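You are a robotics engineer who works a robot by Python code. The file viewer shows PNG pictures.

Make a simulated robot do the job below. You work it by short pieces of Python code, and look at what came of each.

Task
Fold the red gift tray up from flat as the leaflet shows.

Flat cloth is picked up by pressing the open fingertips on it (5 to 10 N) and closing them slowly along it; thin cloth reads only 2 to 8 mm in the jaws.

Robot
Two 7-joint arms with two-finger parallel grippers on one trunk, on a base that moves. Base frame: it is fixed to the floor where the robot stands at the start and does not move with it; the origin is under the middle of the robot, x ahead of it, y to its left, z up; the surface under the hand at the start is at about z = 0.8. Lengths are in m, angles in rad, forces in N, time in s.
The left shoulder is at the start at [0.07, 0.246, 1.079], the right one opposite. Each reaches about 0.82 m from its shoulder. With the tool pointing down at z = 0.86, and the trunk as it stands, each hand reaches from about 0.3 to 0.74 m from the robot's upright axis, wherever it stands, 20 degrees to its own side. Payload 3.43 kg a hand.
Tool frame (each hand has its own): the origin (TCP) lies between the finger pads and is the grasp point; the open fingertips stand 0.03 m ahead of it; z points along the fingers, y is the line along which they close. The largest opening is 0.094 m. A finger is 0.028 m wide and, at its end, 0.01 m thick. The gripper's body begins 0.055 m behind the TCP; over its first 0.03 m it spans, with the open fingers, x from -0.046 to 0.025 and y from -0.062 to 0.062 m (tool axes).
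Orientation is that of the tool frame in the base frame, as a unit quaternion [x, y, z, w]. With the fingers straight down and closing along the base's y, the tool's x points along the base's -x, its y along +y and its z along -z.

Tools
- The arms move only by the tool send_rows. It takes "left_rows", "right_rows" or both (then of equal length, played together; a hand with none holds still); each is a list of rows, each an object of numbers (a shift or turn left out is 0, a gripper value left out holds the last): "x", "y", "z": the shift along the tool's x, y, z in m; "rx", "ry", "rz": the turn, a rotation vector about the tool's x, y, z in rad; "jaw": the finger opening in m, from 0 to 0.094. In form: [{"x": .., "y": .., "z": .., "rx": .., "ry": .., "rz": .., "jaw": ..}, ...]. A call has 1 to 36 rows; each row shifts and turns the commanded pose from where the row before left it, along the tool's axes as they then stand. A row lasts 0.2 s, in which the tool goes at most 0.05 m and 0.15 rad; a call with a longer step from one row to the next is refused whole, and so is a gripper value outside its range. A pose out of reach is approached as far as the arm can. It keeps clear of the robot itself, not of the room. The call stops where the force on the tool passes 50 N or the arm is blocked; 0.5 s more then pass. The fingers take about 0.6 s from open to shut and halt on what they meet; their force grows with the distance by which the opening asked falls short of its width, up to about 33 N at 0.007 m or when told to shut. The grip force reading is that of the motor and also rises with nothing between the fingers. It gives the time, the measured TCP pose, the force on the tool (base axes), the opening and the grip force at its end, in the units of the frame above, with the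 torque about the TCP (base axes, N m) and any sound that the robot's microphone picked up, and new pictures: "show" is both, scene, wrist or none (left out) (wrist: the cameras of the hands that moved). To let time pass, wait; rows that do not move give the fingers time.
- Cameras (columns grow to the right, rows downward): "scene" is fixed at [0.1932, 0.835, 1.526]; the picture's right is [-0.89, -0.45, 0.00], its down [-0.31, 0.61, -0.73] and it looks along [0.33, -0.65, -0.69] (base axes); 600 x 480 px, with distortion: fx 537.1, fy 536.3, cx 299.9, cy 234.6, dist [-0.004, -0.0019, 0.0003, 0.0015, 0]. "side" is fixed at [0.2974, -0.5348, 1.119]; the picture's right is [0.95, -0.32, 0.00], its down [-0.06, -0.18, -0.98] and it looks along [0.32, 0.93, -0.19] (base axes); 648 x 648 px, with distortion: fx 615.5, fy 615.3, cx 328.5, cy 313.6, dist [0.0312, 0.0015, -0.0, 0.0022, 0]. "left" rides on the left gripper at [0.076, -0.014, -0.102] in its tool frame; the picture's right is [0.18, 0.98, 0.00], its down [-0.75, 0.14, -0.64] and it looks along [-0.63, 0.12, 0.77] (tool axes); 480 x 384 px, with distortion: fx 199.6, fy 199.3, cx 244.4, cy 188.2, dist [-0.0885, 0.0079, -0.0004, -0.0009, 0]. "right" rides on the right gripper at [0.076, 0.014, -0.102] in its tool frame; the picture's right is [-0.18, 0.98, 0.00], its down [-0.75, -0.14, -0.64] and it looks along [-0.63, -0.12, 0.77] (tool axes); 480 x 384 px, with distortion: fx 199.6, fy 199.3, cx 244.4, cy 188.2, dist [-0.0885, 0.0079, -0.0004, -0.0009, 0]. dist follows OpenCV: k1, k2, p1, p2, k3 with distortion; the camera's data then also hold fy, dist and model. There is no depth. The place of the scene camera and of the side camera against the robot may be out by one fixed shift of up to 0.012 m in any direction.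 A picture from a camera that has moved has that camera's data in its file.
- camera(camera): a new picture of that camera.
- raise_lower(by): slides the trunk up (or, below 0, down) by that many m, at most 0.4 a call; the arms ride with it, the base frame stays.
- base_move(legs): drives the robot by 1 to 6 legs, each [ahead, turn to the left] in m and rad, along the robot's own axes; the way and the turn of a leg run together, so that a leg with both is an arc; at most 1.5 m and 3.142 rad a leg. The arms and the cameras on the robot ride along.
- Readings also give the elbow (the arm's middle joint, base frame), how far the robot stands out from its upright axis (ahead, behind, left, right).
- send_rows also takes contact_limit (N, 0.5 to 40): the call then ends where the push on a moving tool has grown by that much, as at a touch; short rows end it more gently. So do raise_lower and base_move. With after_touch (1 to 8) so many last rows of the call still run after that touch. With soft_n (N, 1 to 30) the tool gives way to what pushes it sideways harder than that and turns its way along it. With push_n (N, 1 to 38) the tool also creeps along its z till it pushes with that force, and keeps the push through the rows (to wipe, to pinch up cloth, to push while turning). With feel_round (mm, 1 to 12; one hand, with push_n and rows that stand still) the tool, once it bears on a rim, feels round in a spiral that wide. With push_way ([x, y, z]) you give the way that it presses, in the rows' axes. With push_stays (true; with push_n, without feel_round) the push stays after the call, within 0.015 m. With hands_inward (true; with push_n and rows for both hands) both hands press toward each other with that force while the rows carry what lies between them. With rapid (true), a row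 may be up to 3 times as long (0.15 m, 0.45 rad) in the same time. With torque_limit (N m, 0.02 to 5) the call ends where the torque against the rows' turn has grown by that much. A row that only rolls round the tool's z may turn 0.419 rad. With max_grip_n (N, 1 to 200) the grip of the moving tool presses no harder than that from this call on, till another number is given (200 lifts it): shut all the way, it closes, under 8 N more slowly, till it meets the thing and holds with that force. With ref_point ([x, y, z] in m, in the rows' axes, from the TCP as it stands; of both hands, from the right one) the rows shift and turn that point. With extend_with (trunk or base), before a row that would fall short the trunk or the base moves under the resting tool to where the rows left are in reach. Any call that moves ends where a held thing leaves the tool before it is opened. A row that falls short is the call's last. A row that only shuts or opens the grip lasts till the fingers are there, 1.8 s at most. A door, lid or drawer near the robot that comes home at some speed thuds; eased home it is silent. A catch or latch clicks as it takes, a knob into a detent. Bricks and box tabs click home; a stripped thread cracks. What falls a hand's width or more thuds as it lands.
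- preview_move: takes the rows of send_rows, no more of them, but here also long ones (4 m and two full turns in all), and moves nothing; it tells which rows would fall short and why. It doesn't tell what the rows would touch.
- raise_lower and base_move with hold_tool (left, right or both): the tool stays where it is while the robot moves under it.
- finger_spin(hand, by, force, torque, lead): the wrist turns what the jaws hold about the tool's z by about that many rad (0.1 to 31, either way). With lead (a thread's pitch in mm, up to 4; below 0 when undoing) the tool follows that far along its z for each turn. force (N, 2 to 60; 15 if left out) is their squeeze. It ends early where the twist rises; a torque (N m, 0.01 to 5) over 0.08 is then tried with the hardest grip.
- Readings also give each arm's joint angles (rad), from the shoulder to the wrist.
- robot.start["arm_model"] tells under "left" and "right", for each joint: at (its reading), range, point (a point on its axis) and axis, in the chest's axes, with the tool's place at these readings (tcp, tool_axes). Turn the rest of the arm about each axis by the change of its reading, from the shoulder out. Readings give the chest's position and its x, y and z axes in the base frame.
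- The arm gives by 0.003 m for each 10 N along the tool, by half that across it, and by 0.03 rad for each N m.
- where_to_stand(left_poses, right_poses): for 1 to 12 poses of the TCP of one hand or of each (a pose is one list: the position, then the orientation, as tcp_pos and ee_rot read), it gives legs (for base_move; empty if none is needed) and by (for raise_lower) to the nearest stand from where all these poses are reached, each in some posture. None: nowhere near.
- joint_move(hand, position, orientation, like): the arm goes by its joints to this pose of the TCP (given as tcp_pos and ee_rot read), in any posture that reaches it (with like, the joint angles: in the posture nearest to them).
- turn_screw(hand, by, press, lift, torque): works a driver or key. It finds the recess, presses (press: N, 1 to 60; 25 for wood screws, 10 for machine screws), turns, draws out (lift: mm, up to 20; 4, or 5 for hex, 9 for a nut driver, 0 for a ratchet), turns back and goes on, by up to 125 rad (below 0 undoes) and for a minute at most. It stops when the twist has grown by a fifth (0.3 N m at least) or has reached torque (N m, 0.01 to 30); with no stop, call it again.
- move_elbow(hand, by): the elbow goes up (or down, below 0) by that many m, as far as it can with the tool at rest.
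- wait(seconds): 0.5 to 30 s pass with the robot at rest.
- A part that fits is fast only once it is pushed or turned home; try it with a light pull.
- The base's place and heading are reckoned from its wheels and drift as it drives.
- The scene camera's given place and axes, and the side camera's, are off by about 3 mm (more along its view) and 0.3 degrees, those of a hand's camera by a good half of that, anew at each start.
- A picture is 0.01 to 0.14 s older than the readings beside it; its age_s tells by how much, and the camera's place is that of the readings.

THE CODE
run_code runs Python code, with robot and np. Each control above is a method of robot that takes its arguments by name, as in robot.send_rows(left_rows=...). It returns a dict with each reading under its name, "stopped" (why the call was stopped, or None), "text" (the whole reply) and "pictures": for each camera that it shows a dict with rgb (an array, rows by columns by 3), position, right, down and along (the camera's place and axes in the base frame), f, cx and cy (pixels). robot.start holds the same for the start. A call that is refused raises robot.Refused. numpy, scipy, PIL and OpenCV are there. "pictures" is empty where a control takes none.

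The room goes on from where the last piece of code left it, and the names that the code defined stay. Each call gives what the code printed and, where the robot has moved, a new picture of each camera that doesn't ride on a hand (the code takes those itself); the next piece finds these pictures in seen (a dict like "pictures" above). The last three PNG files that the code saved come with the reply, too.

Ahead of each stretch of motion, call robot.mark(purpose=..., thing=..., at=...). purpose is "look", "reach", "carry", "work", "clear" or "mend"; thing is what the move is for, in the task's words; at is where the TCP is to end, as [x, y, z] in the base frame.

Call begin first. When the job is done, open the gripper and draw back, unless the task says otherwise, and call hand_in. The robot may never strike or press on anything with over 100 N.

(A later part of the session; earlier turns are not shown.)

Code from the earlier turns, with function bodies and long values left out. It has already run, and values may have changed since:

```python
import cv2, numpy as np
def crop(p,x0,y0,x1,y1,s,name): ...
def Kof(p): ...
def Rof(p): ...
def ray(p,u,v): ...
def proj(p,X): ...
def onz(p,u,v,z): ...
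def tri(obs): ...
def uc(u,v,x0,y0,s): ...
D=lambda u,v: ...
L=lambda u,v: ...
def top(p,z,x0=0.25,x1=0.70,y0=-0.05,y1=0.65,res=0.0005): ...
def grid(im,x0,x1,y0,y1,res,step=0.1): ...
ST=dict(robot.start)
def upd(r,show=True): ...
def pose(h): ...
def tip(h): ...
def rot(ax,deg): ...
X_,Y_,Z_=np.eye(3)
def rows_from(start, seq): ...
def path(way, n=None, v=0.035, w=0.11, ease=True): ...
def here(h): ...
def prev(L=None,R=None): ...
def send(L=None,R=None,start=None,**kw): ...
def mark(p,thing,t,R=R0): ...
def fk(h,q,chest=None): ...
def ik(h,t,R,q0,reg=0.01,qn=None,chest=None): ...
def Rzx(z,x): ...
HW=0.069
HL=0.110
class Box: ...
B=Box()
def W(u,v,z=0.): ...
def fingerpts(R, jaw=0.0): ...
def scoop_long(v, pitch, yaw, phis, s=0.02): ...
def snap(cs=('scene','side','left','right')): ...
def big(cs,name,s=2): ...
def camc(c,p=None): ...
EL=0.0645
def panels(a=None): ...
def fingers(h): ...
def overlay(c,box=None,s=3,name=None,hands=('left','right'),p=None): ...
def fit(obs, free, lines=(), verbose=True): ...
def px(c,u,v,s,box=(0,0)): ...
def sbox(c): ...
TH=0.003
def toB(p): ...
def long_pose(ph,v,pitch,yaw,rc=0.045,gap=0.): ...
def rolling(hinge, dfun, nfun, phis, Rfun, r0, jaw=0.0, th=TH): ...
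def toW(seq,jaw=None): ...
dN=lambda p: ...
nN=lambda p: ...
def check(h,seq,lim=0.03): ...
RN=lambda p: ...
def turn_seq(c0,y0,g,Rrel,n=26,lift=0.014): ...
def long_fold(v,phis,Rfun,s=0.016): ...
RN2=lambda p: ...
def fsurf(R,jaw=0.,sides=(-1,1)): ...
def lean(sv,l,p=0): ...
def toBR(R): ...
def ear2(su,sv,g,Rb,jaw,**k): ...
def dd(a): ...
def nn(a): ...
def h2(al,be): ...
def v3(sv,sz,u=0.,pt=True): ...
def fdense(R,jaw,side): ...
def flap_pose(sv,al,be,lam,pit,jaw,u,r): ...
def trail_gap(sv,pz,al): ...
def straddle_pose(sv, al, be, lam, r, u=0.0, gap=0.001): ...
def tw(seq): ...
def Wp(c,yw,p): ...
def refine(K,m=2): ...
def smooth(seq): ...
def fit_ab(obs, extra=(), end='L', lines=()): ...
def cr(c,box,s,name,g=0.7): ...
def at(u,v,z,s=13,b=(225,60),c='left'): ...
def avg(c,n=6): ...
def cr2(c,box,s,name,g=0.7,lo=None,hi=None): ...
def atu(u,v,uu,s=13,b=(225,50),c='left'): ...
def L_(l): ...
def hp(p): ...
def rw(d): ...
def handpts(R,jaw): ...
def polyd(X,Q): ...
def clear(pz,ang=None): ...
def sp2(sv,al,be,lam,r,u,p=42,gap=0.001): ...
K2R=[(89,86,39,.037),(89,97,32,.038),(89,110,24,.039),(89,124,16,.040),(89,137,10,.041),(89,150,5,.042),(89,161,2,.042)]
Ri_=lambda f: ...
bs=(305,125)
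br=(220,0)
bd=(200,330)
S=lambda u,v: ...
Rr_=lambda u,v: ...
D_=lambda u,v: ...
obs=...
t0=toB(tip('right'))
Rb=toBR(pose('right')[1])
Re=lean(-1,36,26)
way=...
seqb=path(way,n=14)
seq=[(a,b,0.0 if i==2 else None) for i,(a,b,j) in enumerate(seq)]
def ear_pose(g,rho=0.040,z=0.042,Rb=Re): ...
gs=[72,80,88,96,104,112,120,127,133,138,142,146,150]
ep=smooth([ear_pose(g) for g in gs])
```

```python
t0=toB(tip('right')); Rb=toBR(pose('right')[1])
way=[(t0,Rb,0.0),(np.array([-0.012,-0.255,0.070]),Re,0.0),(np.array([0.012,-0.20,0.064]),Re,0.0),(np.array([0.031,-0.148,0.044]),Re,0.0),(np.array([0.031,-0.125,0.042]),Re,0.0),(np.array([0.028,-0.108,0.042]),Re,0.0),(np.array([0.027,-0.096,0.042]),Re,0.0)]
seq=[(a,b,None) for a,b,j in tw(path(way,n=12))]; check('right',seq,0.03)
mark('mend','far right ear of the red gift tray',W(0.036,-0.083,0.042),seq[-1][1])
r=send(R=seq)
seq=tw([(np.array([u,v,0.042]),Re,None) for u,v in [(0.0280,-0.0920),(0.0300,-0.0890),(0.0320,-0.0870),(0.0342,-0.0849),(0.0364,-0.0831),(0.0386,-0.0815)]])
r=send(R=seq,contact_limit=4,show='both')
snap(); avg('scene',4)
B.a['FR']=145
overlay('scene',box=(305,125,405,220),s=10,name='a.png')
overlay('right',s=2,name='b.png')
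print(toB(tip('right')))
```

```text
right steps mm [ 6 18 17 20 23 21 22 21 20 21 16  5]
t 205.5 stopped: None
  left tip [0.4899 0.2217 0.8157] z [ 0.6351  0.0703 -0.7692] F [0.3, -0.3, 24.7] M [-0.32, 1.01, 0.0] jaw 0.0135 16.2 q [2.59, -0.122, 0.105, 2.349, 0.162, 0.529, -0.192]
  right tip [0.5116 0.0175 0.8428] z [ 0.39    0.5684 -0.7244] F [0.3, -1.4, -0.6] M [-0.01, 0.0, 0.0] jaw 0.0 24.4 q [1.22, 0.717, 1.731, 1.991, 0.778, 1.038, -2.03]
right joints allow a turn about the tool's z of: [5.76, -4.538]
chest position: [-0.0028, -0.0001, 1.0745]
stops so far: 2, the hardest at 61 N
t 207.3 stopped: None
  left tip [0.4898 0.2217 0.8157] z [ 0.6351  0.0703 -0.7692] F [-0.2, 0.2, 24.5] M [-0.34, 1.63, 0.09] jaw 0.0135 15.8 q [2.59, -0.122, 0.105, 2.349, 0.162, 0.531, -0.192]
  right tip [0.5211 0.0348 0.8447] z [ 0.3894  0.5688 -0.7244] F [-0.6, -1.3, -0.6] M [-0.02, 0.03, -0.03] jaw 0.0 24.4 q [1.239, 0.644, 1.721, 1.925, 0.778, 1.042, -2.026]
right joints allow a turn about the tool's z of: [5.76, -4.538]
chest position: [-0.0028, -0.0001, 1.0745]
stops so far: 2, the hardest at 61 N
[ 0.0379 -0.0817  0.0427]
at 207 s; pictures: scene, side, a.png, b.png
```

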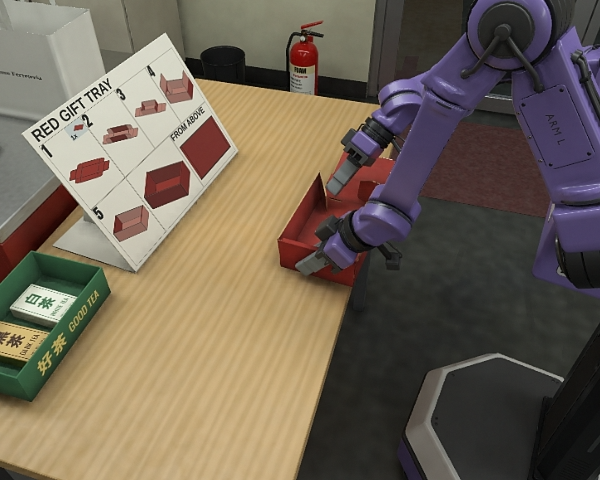

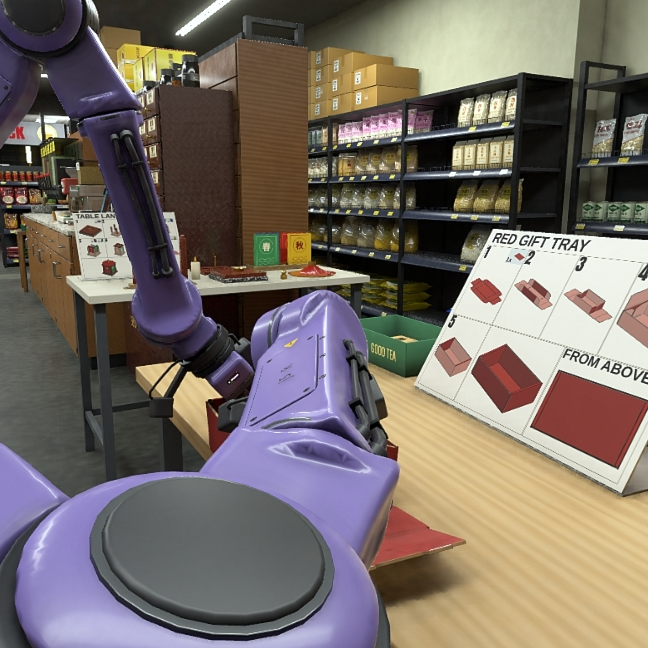

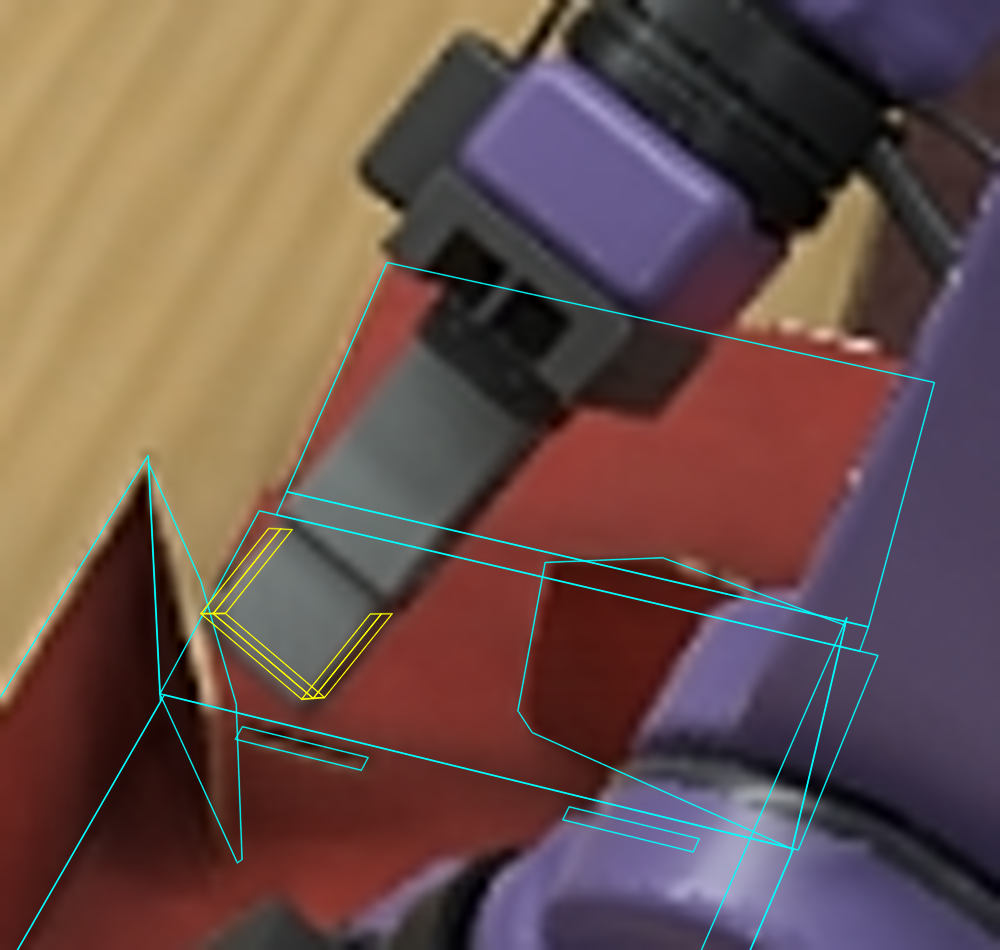

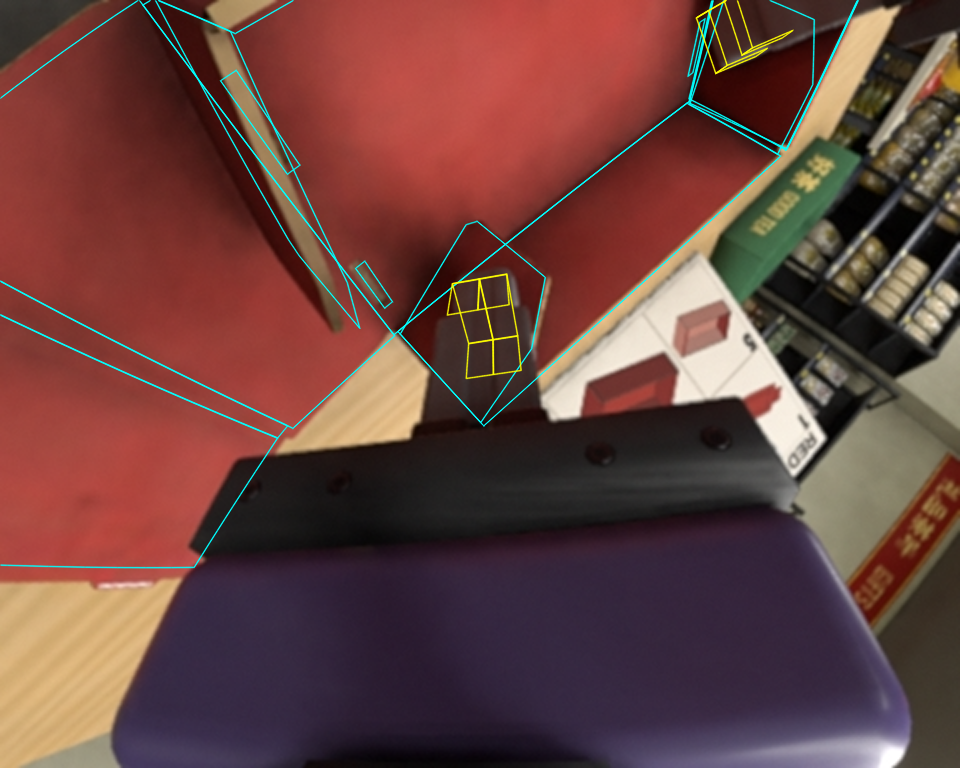

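```python
r=upd(robot.wait(seconds=1.5),show=False)
KR2=[(-2,20,38,26,0,-0.056,0.038),(6,20,38,26,0,-0.055,0.038),(14,20,38,26,0,-0.053,0.038),(23,21,39,26,0,-0.049,0.038),(33,22,41,27,0.004,-0.041,0.038),(44,23,44,28,0.012,-0.030,0.038),(54,24,48,30,0.024,-0.017,0.038),(64,26,52,32,0.036,-0.004,0.038),(73,29,55,34,0.046,0.008,0.038),(81,35,56,36,0.052,0.018,0.038),(86,45,55,38,0.054,0.025,0.038),(88,59,52,40,0.055,0.029,0.037),(89,74,45,41,0.055,0.030,0.037)]
KK=refine(KR2); fr=smooth([flap_pose(-1,*k) for k in KK])
print([np.round(p[0],4) for p in fr[:4]])
t0=toB(tip('right')); Rs_=fr[0][1]
way=[(t0,Re,0.0),(np.array([0.028,-0.094,0.042]),Re,0.0),(np.array([0.028,-0.120,0.044]),Re,0.0),(np.array([0.022,-0.160,0.054]),Re,0.0),(np.array([-0.005,-0.225,0.066]),Re,0.0),(np.array([-0.036,-0.272,0.052]),Rs_,0.0),(np.array([-0.056,-0.272,0.018]),Rs_,0.0),(fr[0][0]+[0,-0.018,-0.002],Rs_,0.0),(fr[0][0]+[0,-0.002,-0.002],Rs_,0.0)]
seqb=path(way,n=17)
for p in tw(seqb): print(np.round(toB(p[0]),3),clear(p,dict(R=4,Rs=10,Ri=10,FR=150)))
```

```text
[array([-0.056, -0.235, -0.028]), array([-0.0556, -0.2346, -0.0161]), array([-0.0549, -0.2336, -0.0048]), array([-0.0541, -0.2318,  0.006 ])]
[ 0.033 -0.085  0.042] {'f-': 'NR:12', 'f+': 'FR:10', 'body': 'NR:33', 'cam': 'N:43'}
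[ 0.028 -0.099  0.042] {'f-': 'NR:11', 'f+': 'NR:16', 'body': 'NR:40', 'cam': 'N:52'}
[ 0.028 -0.121  0.044] {'f-': 'NR:17', 'f+': 'NR:17', 'body': 'Ri:46', 'cam': 'N:65'}
[ 0.026 -0.141  0.049] {'f-': 'NR:29', 'f+': 'NR:24', 'body': 'Ri:45', 'cam': 'Ri:70'}
[ 0.022 -0.162  0.054] {'f-': 'R:40', 'f+': 'NR:35', 'body': 'Ri:47', 'cam': 'Ri:72'}
[ 0.015 -0.182  0.059] {'f-': 'Ri:38', 'f+': 'Ri:46', 'body': 'Ri:55', 'cam': 'Ri:79'}
[ 0.007 -0.201  0.063] {'f-': 'Ri:34', 'f+': 'Ri:42', 'body': 'Ri:68', 'cam': 'Ri:91'}
[-0.002 -0.22   0.066] {'f-': 'Ri:28', 'f+': 'Ri:37', 'body': 'Ri:82', 'cam': 'Ri:105'}
[-0.013 -0.241  0.065] {'f-': 'Ri:23', 'f+': 'Ri:29', 'body': 'Ri:93', 'cam': 'Ri:120'}
[-0.025 -0.262  0.06 ] {'f-': 'Ri:29', 'f+': 'Ri:29', 'body': 'table:101', 'cam': 'Ri:133'}
[-0.036 -0.272  0.052] {'f-': 'Ri:32', 'f+': 'Ri:29', 'body': 'table:97', 'cam': 'Ri:139'}
[-0.05  -0.272  0.036] {'f-': 'Ri:27', 'f+': 'Ri:20', 'body': 'table:88', 'cam': 'Ri:138'}
[-0.056 -0.272  0.015] {'f-': 'table:22', 'f+': 'Ri:25', 'body': 'table:75', 'cam': 'Ri:131'}
[-0.056 -0.267 -0.011] {'f-': 'table:14', 'f+': 'table:14', 'body': 'table:58', 'cam': 'Ri:118'}
[-0.056 -0.256 -0.029] {'f-': 'table:13', 'f+': 'table:12', 'body': 'Ri:47', 'cam': 'Ri:110'}
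[-0.056 -0.243 -0.03 ] {'f-': 'table:12', 'f+': 'table:11', 'body': 'Ri:39', 'cam': 'Ri:106'}
[-0.056 -0.237 -0.03 ] {'f-': 'table:11', 'f+': 'table:11', 'body': 'Ri:36', 'cam': 'Ri:104'}
at 209 s; pictures: scene, side
```

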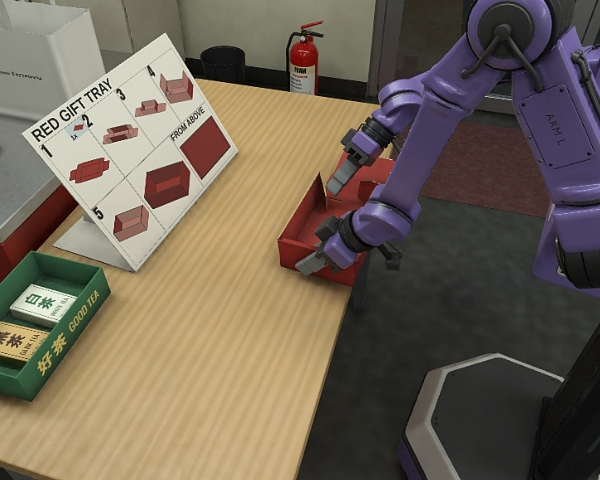

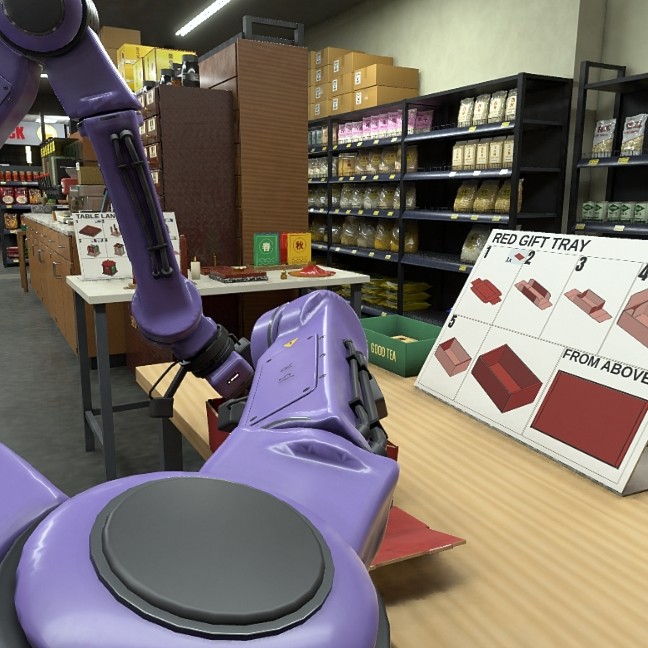

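```python
seq=[(a,b,None) for a,b,j in tw(seqb[:5])]; check('right',seq,0.03)
mark('reach','right end wall of the red gift tray',W(-0.054,-0.236,0.004),seq[-1][1])
r=send(R=seq,show='both')
snap(); avg('scene',4)
B.a['FR']=85; B.a['R']=4
overlay('scene',box=(305,125,405,220),s=10,name='a.png')
overlay('right',s=2,name='b.png')
```

```text
right steps mm [ 6 15 22 21 21]
t 210.2 stopped: None
  left tip [0.4899 0.2217 0.8157] z [ 0.6351  0.0703 -0.7692] F [-0.6, 0.3, 25.6] M [-0.34, 1.3, 0.01] jaw 0.0135 16.0 q [2.58, -0.122, 0.105, 2.346, 0.157, 0.539, -0.194]
  right tip [ 0.512  -0.0443  0.8562] z [ 0.383   0.5661 -0.73  ] F [-0.5, 0.6, 1.3] M [0.02, 0.0, 0.02] jaw 0.0 24.3 q [1.229, 0.913, 1.763, 2.059, 0.949, 0.998, -2.189]
right joints allow a turn about the tool's z of: [5.585, -0.873]
chest position: [-0.0018, -0.0021, 1.0767]
stops so far: 2, the hardest at 61 N
at 210 s; pictures: scene, side, a.png, b.png
```

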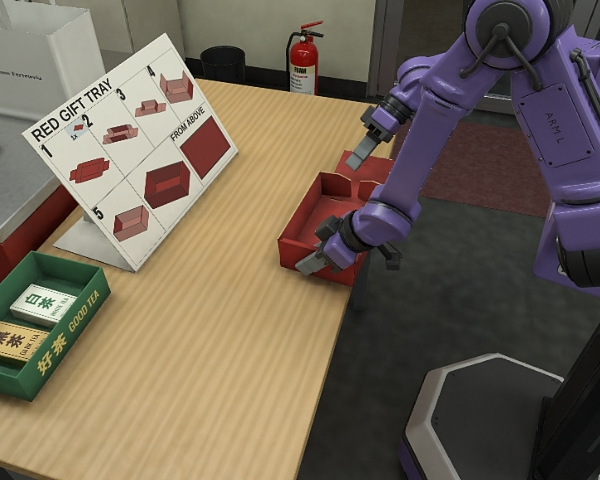

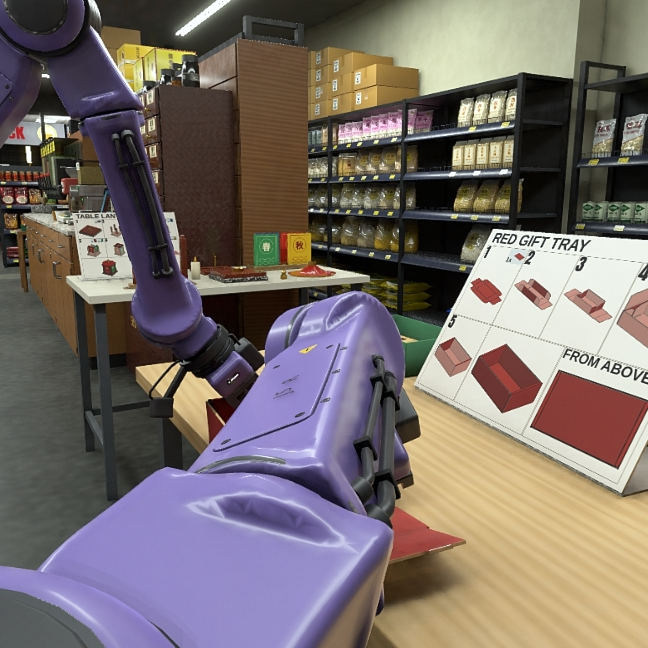

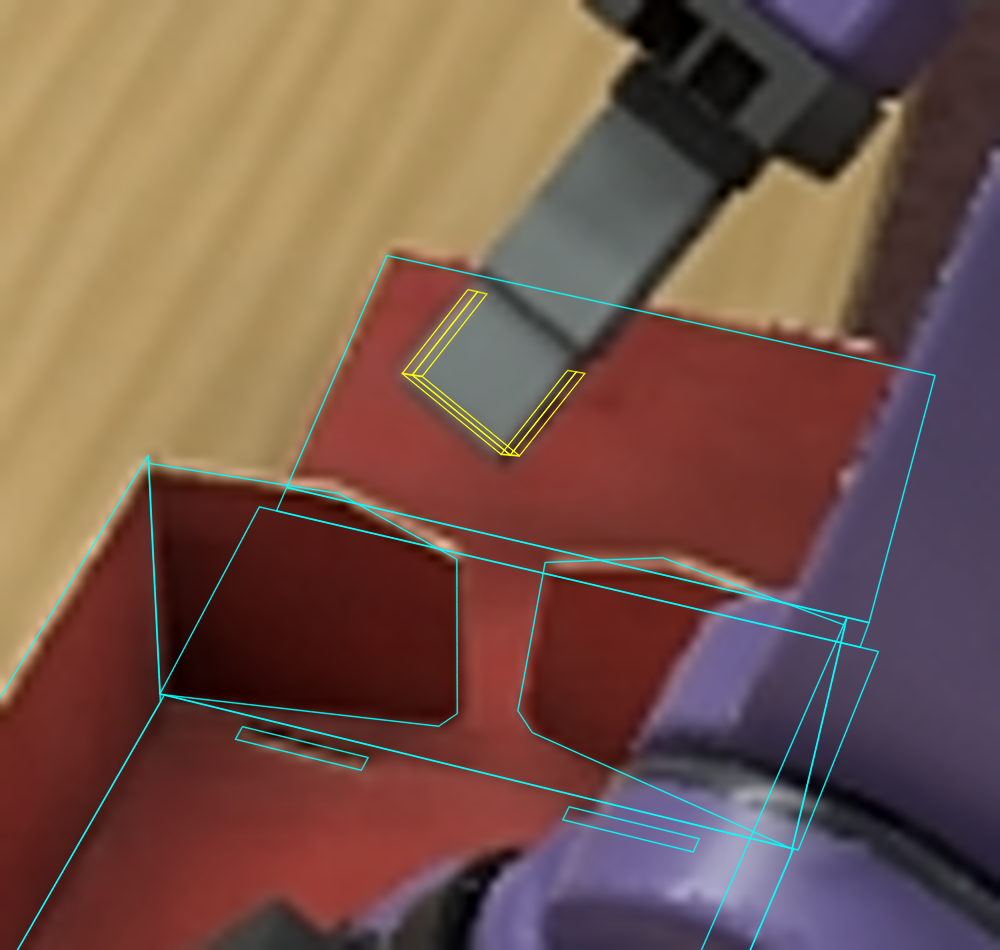

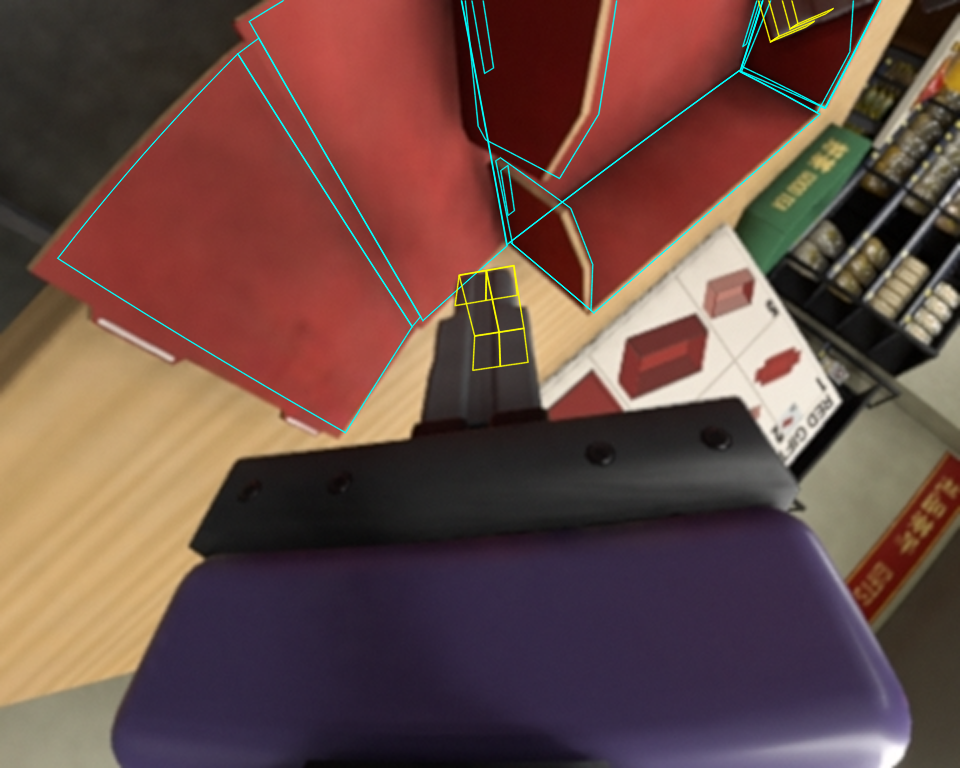

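```python
B.a['FR']=83
t0=toB(tip('right'))
way=[(t0,Re,0.0),(np.array([-0.005,-0.225,0.066]),Re,0.0),(np.array([-0.036,-0.274,0.052]),Rs_,0.0),(np.array([-0.054,-0.276,0.020]),Rs_,0.0),(np.array([-0.055,-0.256,0.002]),Rs_,0.0),(np.array([-0.0545,-0.238,0.003]),Rs_,0.0)]
a=path(way,n=12,ease=False)
seqb=a+[(np.array([-0.0535,-0.2315,0.011]),Rs_,0.0)]+fr[4:13]
for p in tw(seqb): print(np.round(toB(p[0]),3),round(p[2],3),clear(p,dict(R=4,Rs=10,Ri=10)))
seq=[(x,y,(j if j>0.003 else None)) for x,y,j in tw(seqb)]
check('right',seq,0.03)
r=send(R=seq[:12])
mark('work','right end wall of the red gift tray',seq[-1][0],seq[-1][1])
r=send(R=seq[12:],show='both')
snap(); avg('scene',4)
B.a.update(R=54,Rs=12,Ri=12)
overlay('scene',box=(295,115,405,220),s=9,name='a.png')
overlay('right',s=2,name='b.png')
print(toB(tip('right')))
```

```text
[ 0.016 -0.177  0.06 ] 0.0 {'f-': 'Ri:41', 'f+': 'NR:47', 'body': 'Ri:54', 'cam': 'Ri:79'}
[ 0.01  -0.193  0.063] 0.0 {'f-': 'Ri:37', 'f+': 'Ri:46', 'body': 'Ri:64', 'cam': 'Ri:88'}
[ 0.003 -0.209  0.065] 0.0 {'f-': 'Ri:32', 'f+': 'Ri:41', 'body': 'Ri:75', 'cam': 'Ri:98'}
[-0.005 -0.225  0.066] 0.0 {'f-': 'Ri:27', 'f+': 'Ri:35', 'body': 'Ri:84', 'cam': 'Ri:109'}
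[-0.013 -0.242  0.065] 0.0 {'f-': 'Ri:23', 'f+': 'Ri:28', 'body': 'Ri:94', 'cam': 'Ri:120'}
[-0.023 -0.26   0.06 ] 0.0 {'f-': 'Ri:29', 'f+': 'Ri:29', 'body': 'table:101', 'cam': 'Ri:132'}
[-0.032 -0.272  0.055] 0.0 {'f-': 'Ri:33', 'f+': 'Ri:32', 'body': 'table:99', 'cam': 'Ri:139'}
[-0.042 -0.275  0.045] 0.0 {'f-': 'Ri:32', 'f+': 'Ri:27', 'body': 'table:93', 'cam': 'Ri:140'}
[-0.052 -0.276  0.027] 0.0 {'f-': 'table:31', 'f+': 'Ri:24', 'body': 'table:83', 'cam': 'Ri:137'}
[-0.055 -0.272  0.012] 0.0 {'f-': 'table:19', 'f+': 'table:24', 'body': 'table:72', 'cam': 'Ri:129'}
[-0.055 -0.256  0.002] 0.0 {'f-': 'table:13', 'f+': 'table:16', 'body': 'table:64', 'cam': 'Ri:118'}
[-0.054 -0.238  0.003] 0.0 {'f-': 'table:12', 'f+': 'Ri:2', 'body': 'Ri:59', 'cam': 'Ri:113'}
[-0.054 -0.232  0.011] 0.0 {'f-': 'Ri:5', 'f+': 'Ri:0', 'body': 'Ri:61', 'cam': 'Ri:113'}
[-0.053 -0.229  0.017] 0.0 {'f-': 'Ri:0', 'f+': 'Ri:0', 'body': 'Ri:63', 'cam': 'Ri:114'}
[-0.051 -0.226  0.027] 0.0 {'f-': 'Ri:1', 'f+': 'Ri:1', 'body': 'Ri:68', 'cam': 'Ri:116'}
[-0.049 -0.221  0.038] 0.0 {'f-': 'Ri:2', 'f+': 'Ri:11', 'body': 'Ri:72', 'cam': 'Ri:117'}
[-0.045 -0.215  0.048] 0.001 {'f-': 'Ri:14', 'f+': 'Ri:24', 'body': 'Ri:74', 'cam': 'Ri:117'}
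[-0.041 -0.208  0.058] 0.004 {'f-': 'Ri:24', 'f+': 'Ri:37', 'body': 'Ri:73', 'cam': 'Ri:115'}
[-0.036 -0.201  0.066] 0.007 {'f-': 'Ri:33', 'f+': 'Ri:49', 'body': 'Ri:71', 'cam': 'Ri:113'}
[-0.03  -0.195  0.072] 0.012 {'f-': 'Ri:39', 'f+': 'Ri:59', 'body': 'Ri:68', 'cam': 'Ri:109'}
[-0.024 -0.189  0.076] 0.018 {'f-': 'Ri:42', 'f+': 'NR:59', 'body': 'Ri:63', 'cam': 'Ri:105'}
[-0.017 -0.183  0.079] 0.024 {'f-': 'Ri:44', 'f+': 'NR:55', 'body': 'Ri:58', 'cam': 'Ri:99'}
right steps mm [19 18 18 17 20 21 17 14 20 16 19 18 10  6 11 12 13 13 12 11 10 10]
t 213.0 stopped: None
  left tip [0.4899 0.2216 0.8157] z [ 0.6351  0.0715 -0.7691] F [-0.8, 2.2, 25.5] M [-0.37, 1.34, -0.01] jaw 0.0135 16.2 q [2.585, -0.12, 0.103, 2.347, 0.157, 0.536, -0.194]
  right tip [ 0.4468 -0.1318  0.8062] z [ 0.3856  0.5861 -0.7126] F [0.3, -3.4, 0.9] M [0.01, 0.01, -0.01] jaw 0.0 24.5 q [1.084, 1.316, 1.695, 2.292, 1.059, 0.712, -2.258]
right joints allow a turn about the tool's z of: [5.411, -0.698]
chest position: [-0.0019, -0.0019, 1.0741]
stops so far: 2, the hardest at 61 N
t 215.7 stopped: None
  left tip [0.4912 0.2241 0.8159] z [ 0.6362  0.0794 -0.7675] F [-1.3, 1.9, 24.5] M [-0.31, 1.65, 0.34] jaw 0.0136 15.9 q [2.569, -0.129, 0.103, 2.342, 0.169, 0.545, -0.19]
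  right tip [ 0.4734 -0.0704  0.881 ] z [ 0.4335  0.6906 -0.5789] F [-1.6, -0.9, 0.7] M [-0.02, 0.01, 0.05] jaw 0.0234 0.0 q [1.084, 1.169, 1.843, 2.271, 1.04, 0.7, -2.059]
right joints allow a turn about the tool's z of: [5.236, -1.047]
chest position: [-0.0021, -0.0004, 1.0784]
stops so far: 2, the hardest at 61 N
[-0.0196 -0.1818  0.079 ]
at 216 s; pictures: scene, side, a.png, b.png
```

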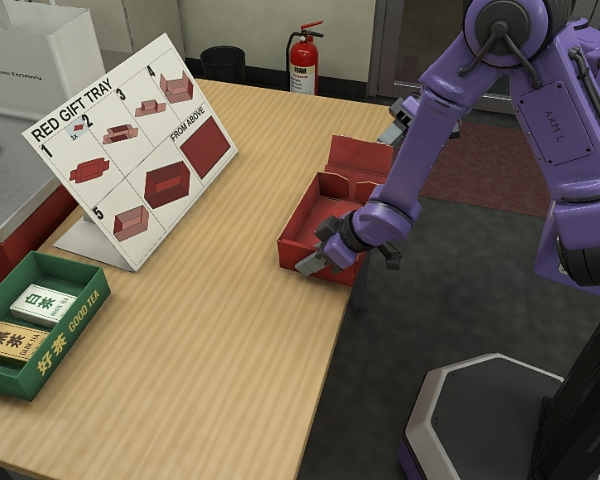

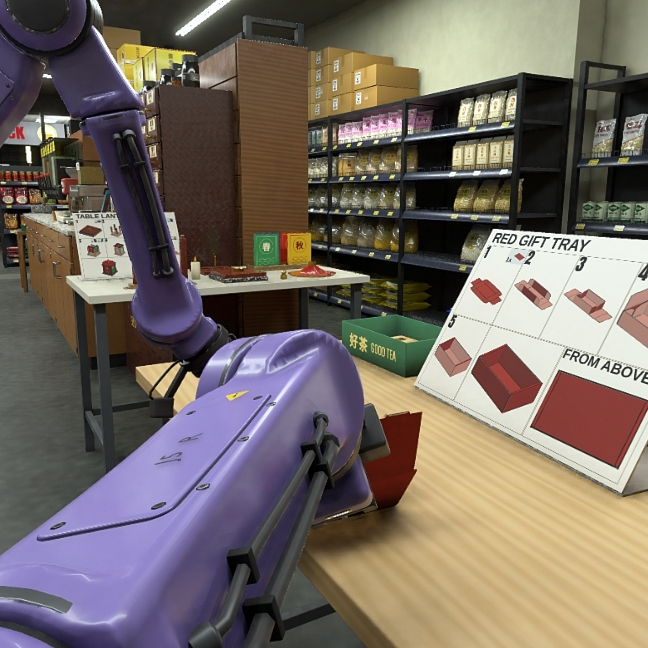

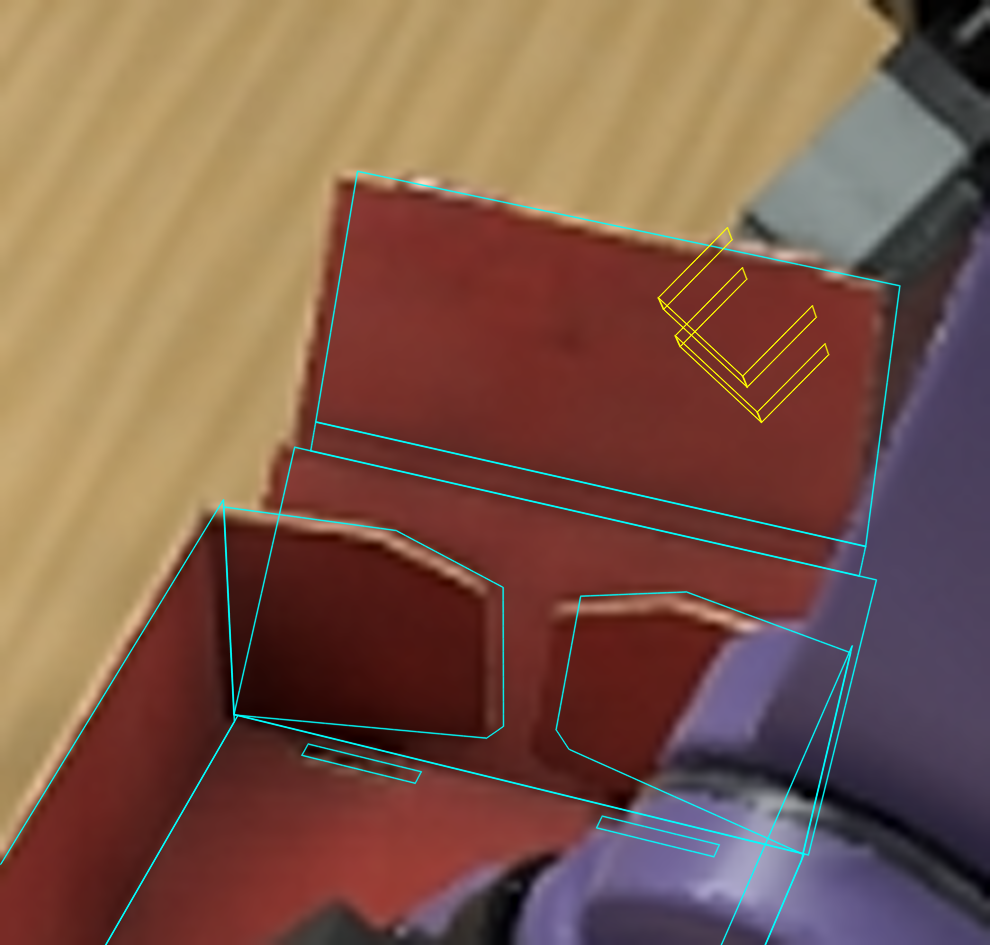

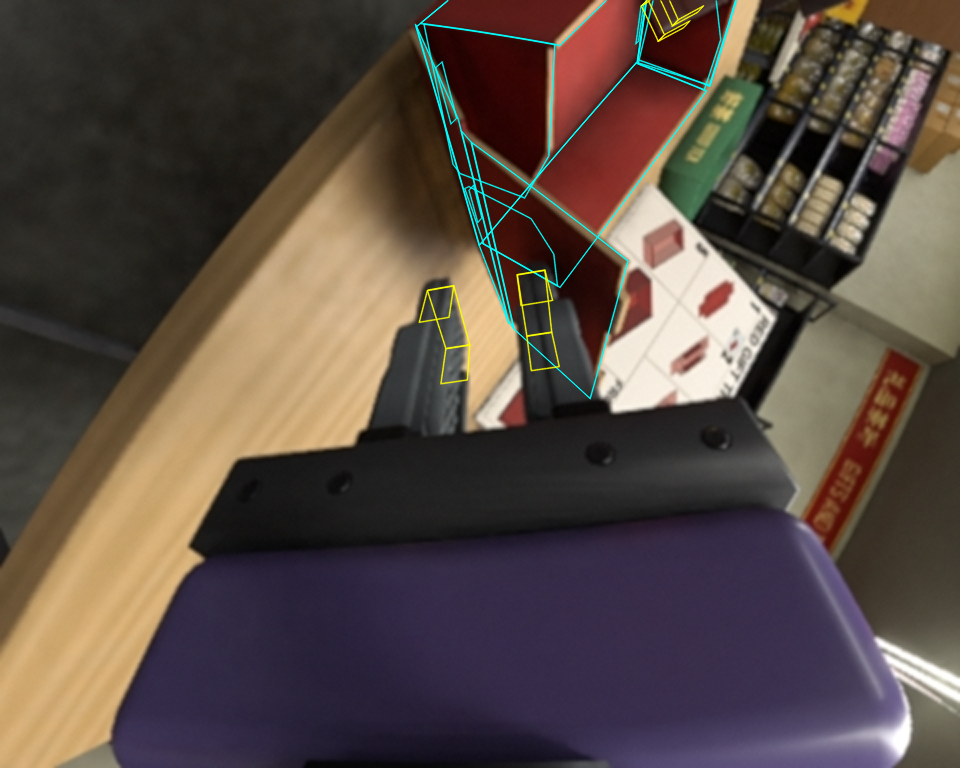

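```python
B.c[:2]=[0.4775,0.113]; B.yaw=6.2
d0=toB(tip('right'))-fr[12][0]; print(d0)
seqb=[(p[0]+d0*max(0,1-(i+1)/5),p[1],p[2]) for i,p in enumerate(fr[13:23])]
js=[0.030,0.036,0.041,0.046,None,0.051,None,0.055,None,None]
seq=[(a,b,j) for (a,b,_),j in zip(tw(seqb),js)]; check('right',seq,0.02)
mark('work','right end wall of the red gift tray',seq[-1][0],seq[-1][1])
r=send(R=seq,contact_limit=12,show='both')
snap(); avg('scene',4)
B.a.update(R=90,Rs=25,Ri=25,NR=90,FR=90)
overlay('scene',box=(295,115,405,220),s=9,name='a.png')
overlay('right',s=2,name='b.png')
print(toB(tip('right')),ST['right_elbow'])
```

```text
[-0.0069  0.0008 -0.0002]
right steps mm [11 11 11 11 11 10  9  8  6  5]
t 219.9 stopped: None
  left tip [0.4913 0.2236 0.816 ] z [ 0.6378  0.0781 -0.7662] F [-0.6, 2.0, 26.6] M [-0.34, 1.54, 0.22] jaw 0.0136 16.5 q [2.583, -0.126, 0.103, 2.347, 0.164, 0.538, -0.192]
  right tip [0.5167 0.0088 0.8778] z [ 0.5762  0.6711 -0.4665] F [1.0, -2.2, 1.3] M [0.04, -0.02, -0.03] jaw 0.055 0.1 q [0.981, 0.836, 1.88, 2.138, 0.438, 0.775, -1.621]
right joints allow a turn about the tool's z of: [5.236, -4.014]
chest position: [-0.0034, -0.0017, 1.0752]
stops so far: 2, the hardest at 61 N
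[ 0.0277 -0.1078  0.0758] [0.2563, -0.4418, 0.9626]
at 220 s; pictures: scene, side, a.png, b.png
```

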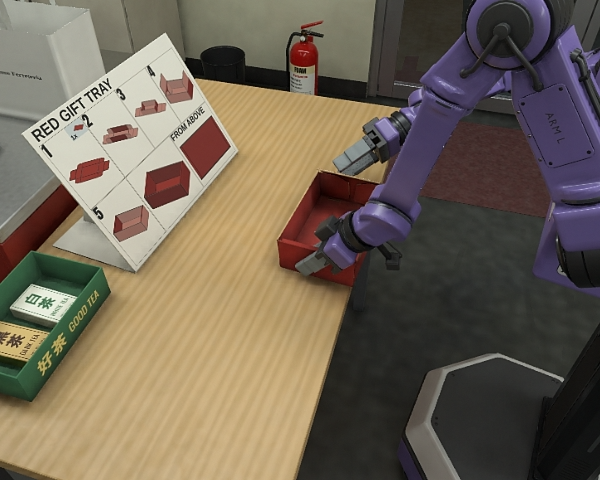

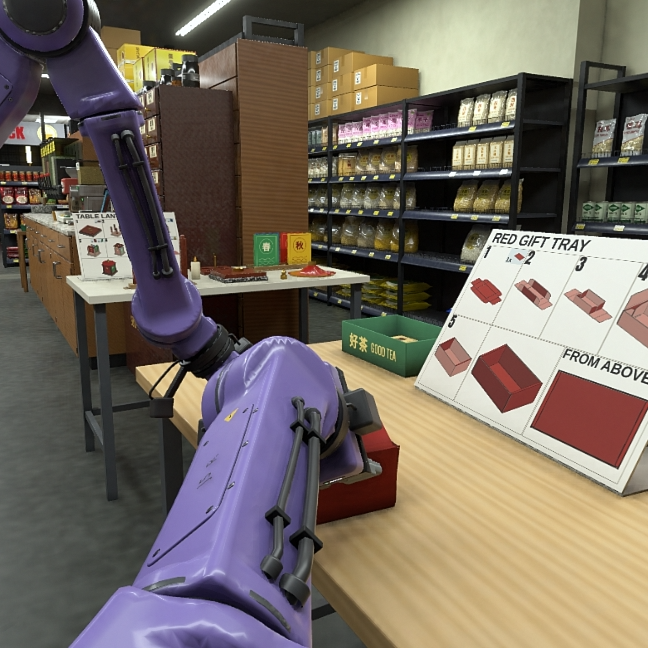

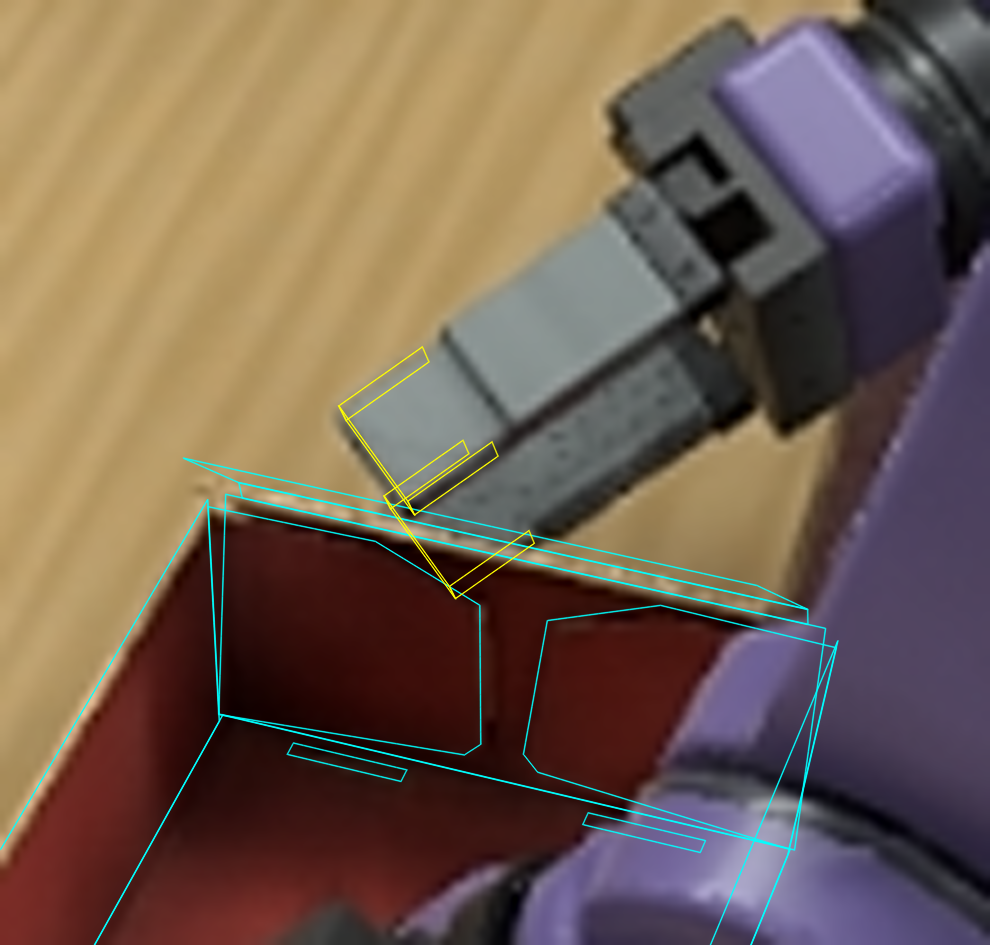

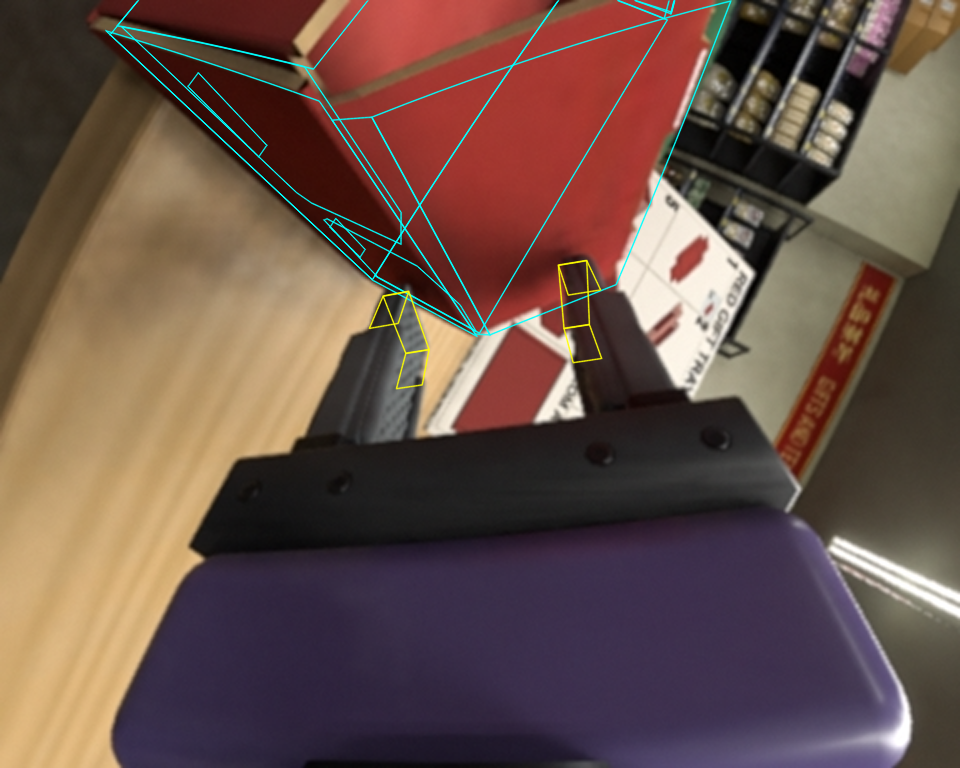

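```python
Q=lambda u,v:px('right',u,v,2,(0,0))
obs=[('right','N',3,*Q(299,54)),('right','R',3,*Q(303,86)),('right','R',0,*Q(96,22)),('right','R',2,*Q(478,333)),('right','R',1,*Q(372,276))]
cs=B.c.copy()
fit(obs,['x','y','N','R']); print(toB(tip('right')))
B.c[:2]=(B.c[:2]+cs[:2])/2; B.yaw=5.9
t0=toB(tip('right')); U=0.030
seqb=[(t0,toBR(pose('right')[1]),0.055),fr[23],fr[24]]+[sp2(-1,*k,U) for k in K2R[1:6]]
seqb=path(seqb,n=15,ease=False)
out=[]; jl=0.055
for i,(a,b,j) in enumerate(seqb):
    if jl-j>=0.003 or i==len(seqb)-1: jl=min(j,jl-0.003); out.append((a,b,jl))
    else: out.append((a,b,None))
print([None if p[2] is None else round(p[2],4) for p in out])
seq=tw(out); check('right',seq,0.012)
mark('work','right inner wall of the red gift tray',seq[-1][0],seq[-1][1])
r=send(R=seq,contact_limit=16,show='both')
snap(); avg('scene',4)
B.a.update(R=89,Rs=65,Ri=80)
overlay('scene',box=(295,115,405,220),s=9,name='a.png')
overlay('right',s=2,name='b.png')
print(toB(tip('right')),ST['right_elbow'])
```

```text
{'x': np.float64(474.9), 'y': np.float64(113.0), 'N': np.float64(85.8), 'R': np.float64(90.1)} rms mm 0.56
[ 0.0303 -0.108   0.0758]
[None, None, None, None, None, None, None, None, np.float64(0.0515), None, np.float64(0.0476), None, np.float64(0.0424), np.float64(0.0387), np.float64(0.0344)]
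right steps mm [6 3 2 2 2 2 2 2 2 2 2 3 3 4 4]
t 223.6 stopped: stopped in row 15 (right hand): the held thing left the tool; the commanded pose is now the measured one
  left tip [0.4913 0.2239 0.8159] z [ 0.6379  0.0762 -0.7663] F [0.1, 0.4, 26.1] M [-0.27, 1.37, 0.23] jaw 0.0136 16.1 q [2.58, -0.126, 0.103, 2.346, 0.166, 0.538, -0.192]
  right tip [0.5171 0.0173 0.845 ] z [ 0.6594  0.1557 -0.7355] F [-0.1, 0.0, -0.5] M [0.04, 0.04, 0.05] jaw 0.0382 2.0 q [1.424, 0.464, 1.496, 2.004, 0.178, 1.611, -2.012]
right joints allow a turn about the tool's z of: [4.538, -2.269]
chest position: [-0.0035, -0.0016, 1.0757]
stops so far: 2, the hardest at 61 N
stopped in row 15 (right hand): the held thing left the tool; the commanded pose is now the measured one
[ 0.0308 -0.0994  0.043 ] [0.3402, -0.3496, 1.0347]
at 224 s; pictures: scene, side, a.png, b.png
```

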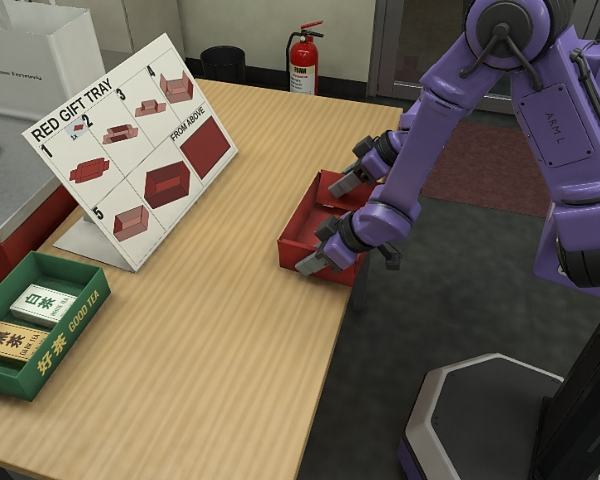

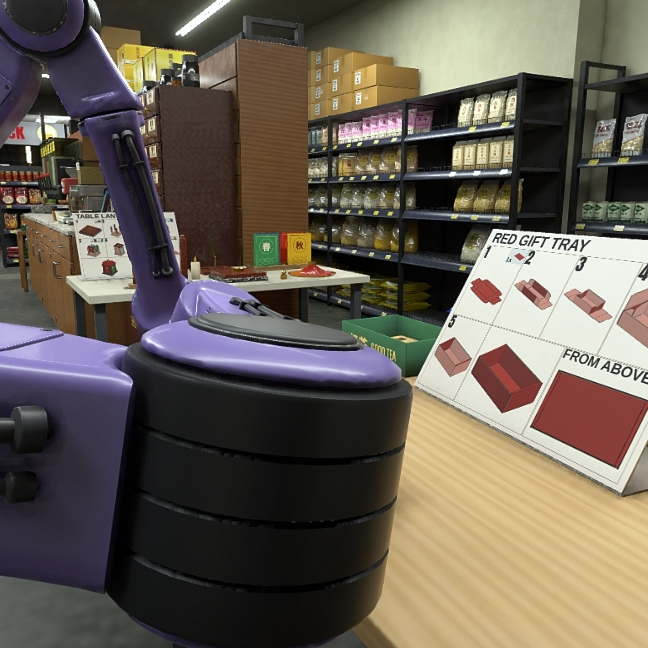

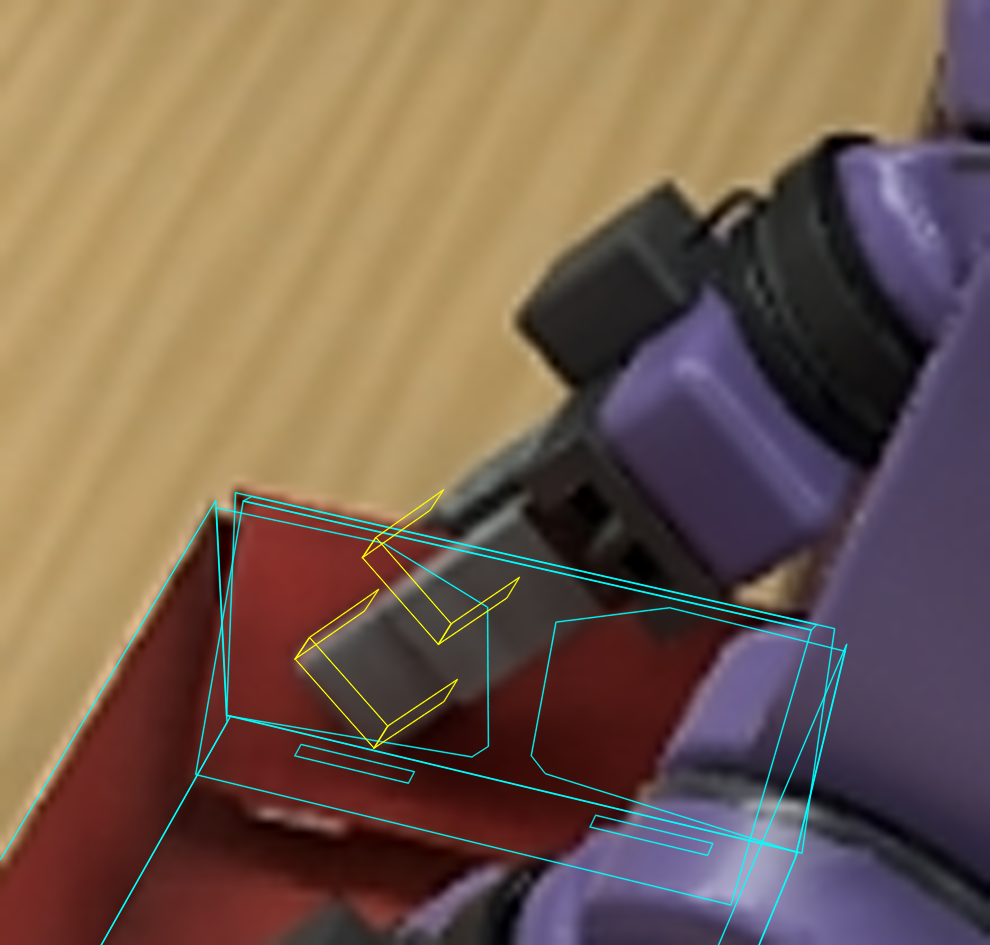

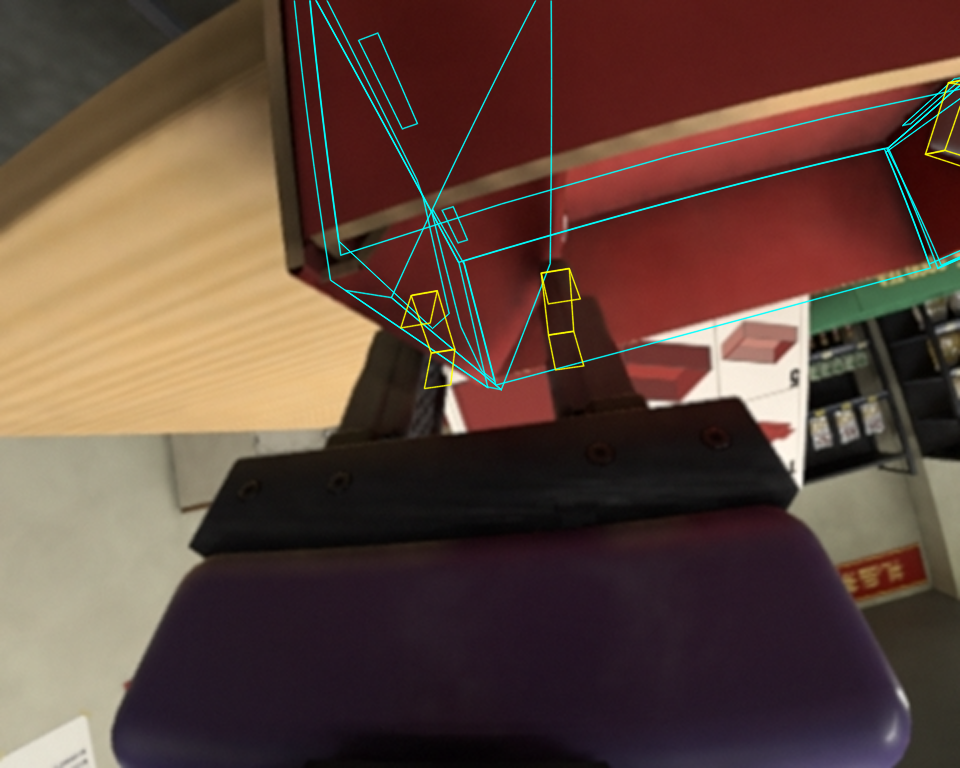

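```python
avg('right',8)
cr2('right',(125,70,305,215),6,'a.png',0.45)
cr2('right',(400,20,480,150),7,'b.png',0.45)
```

```text
at 224 s; pictures: a.png, b.png
```

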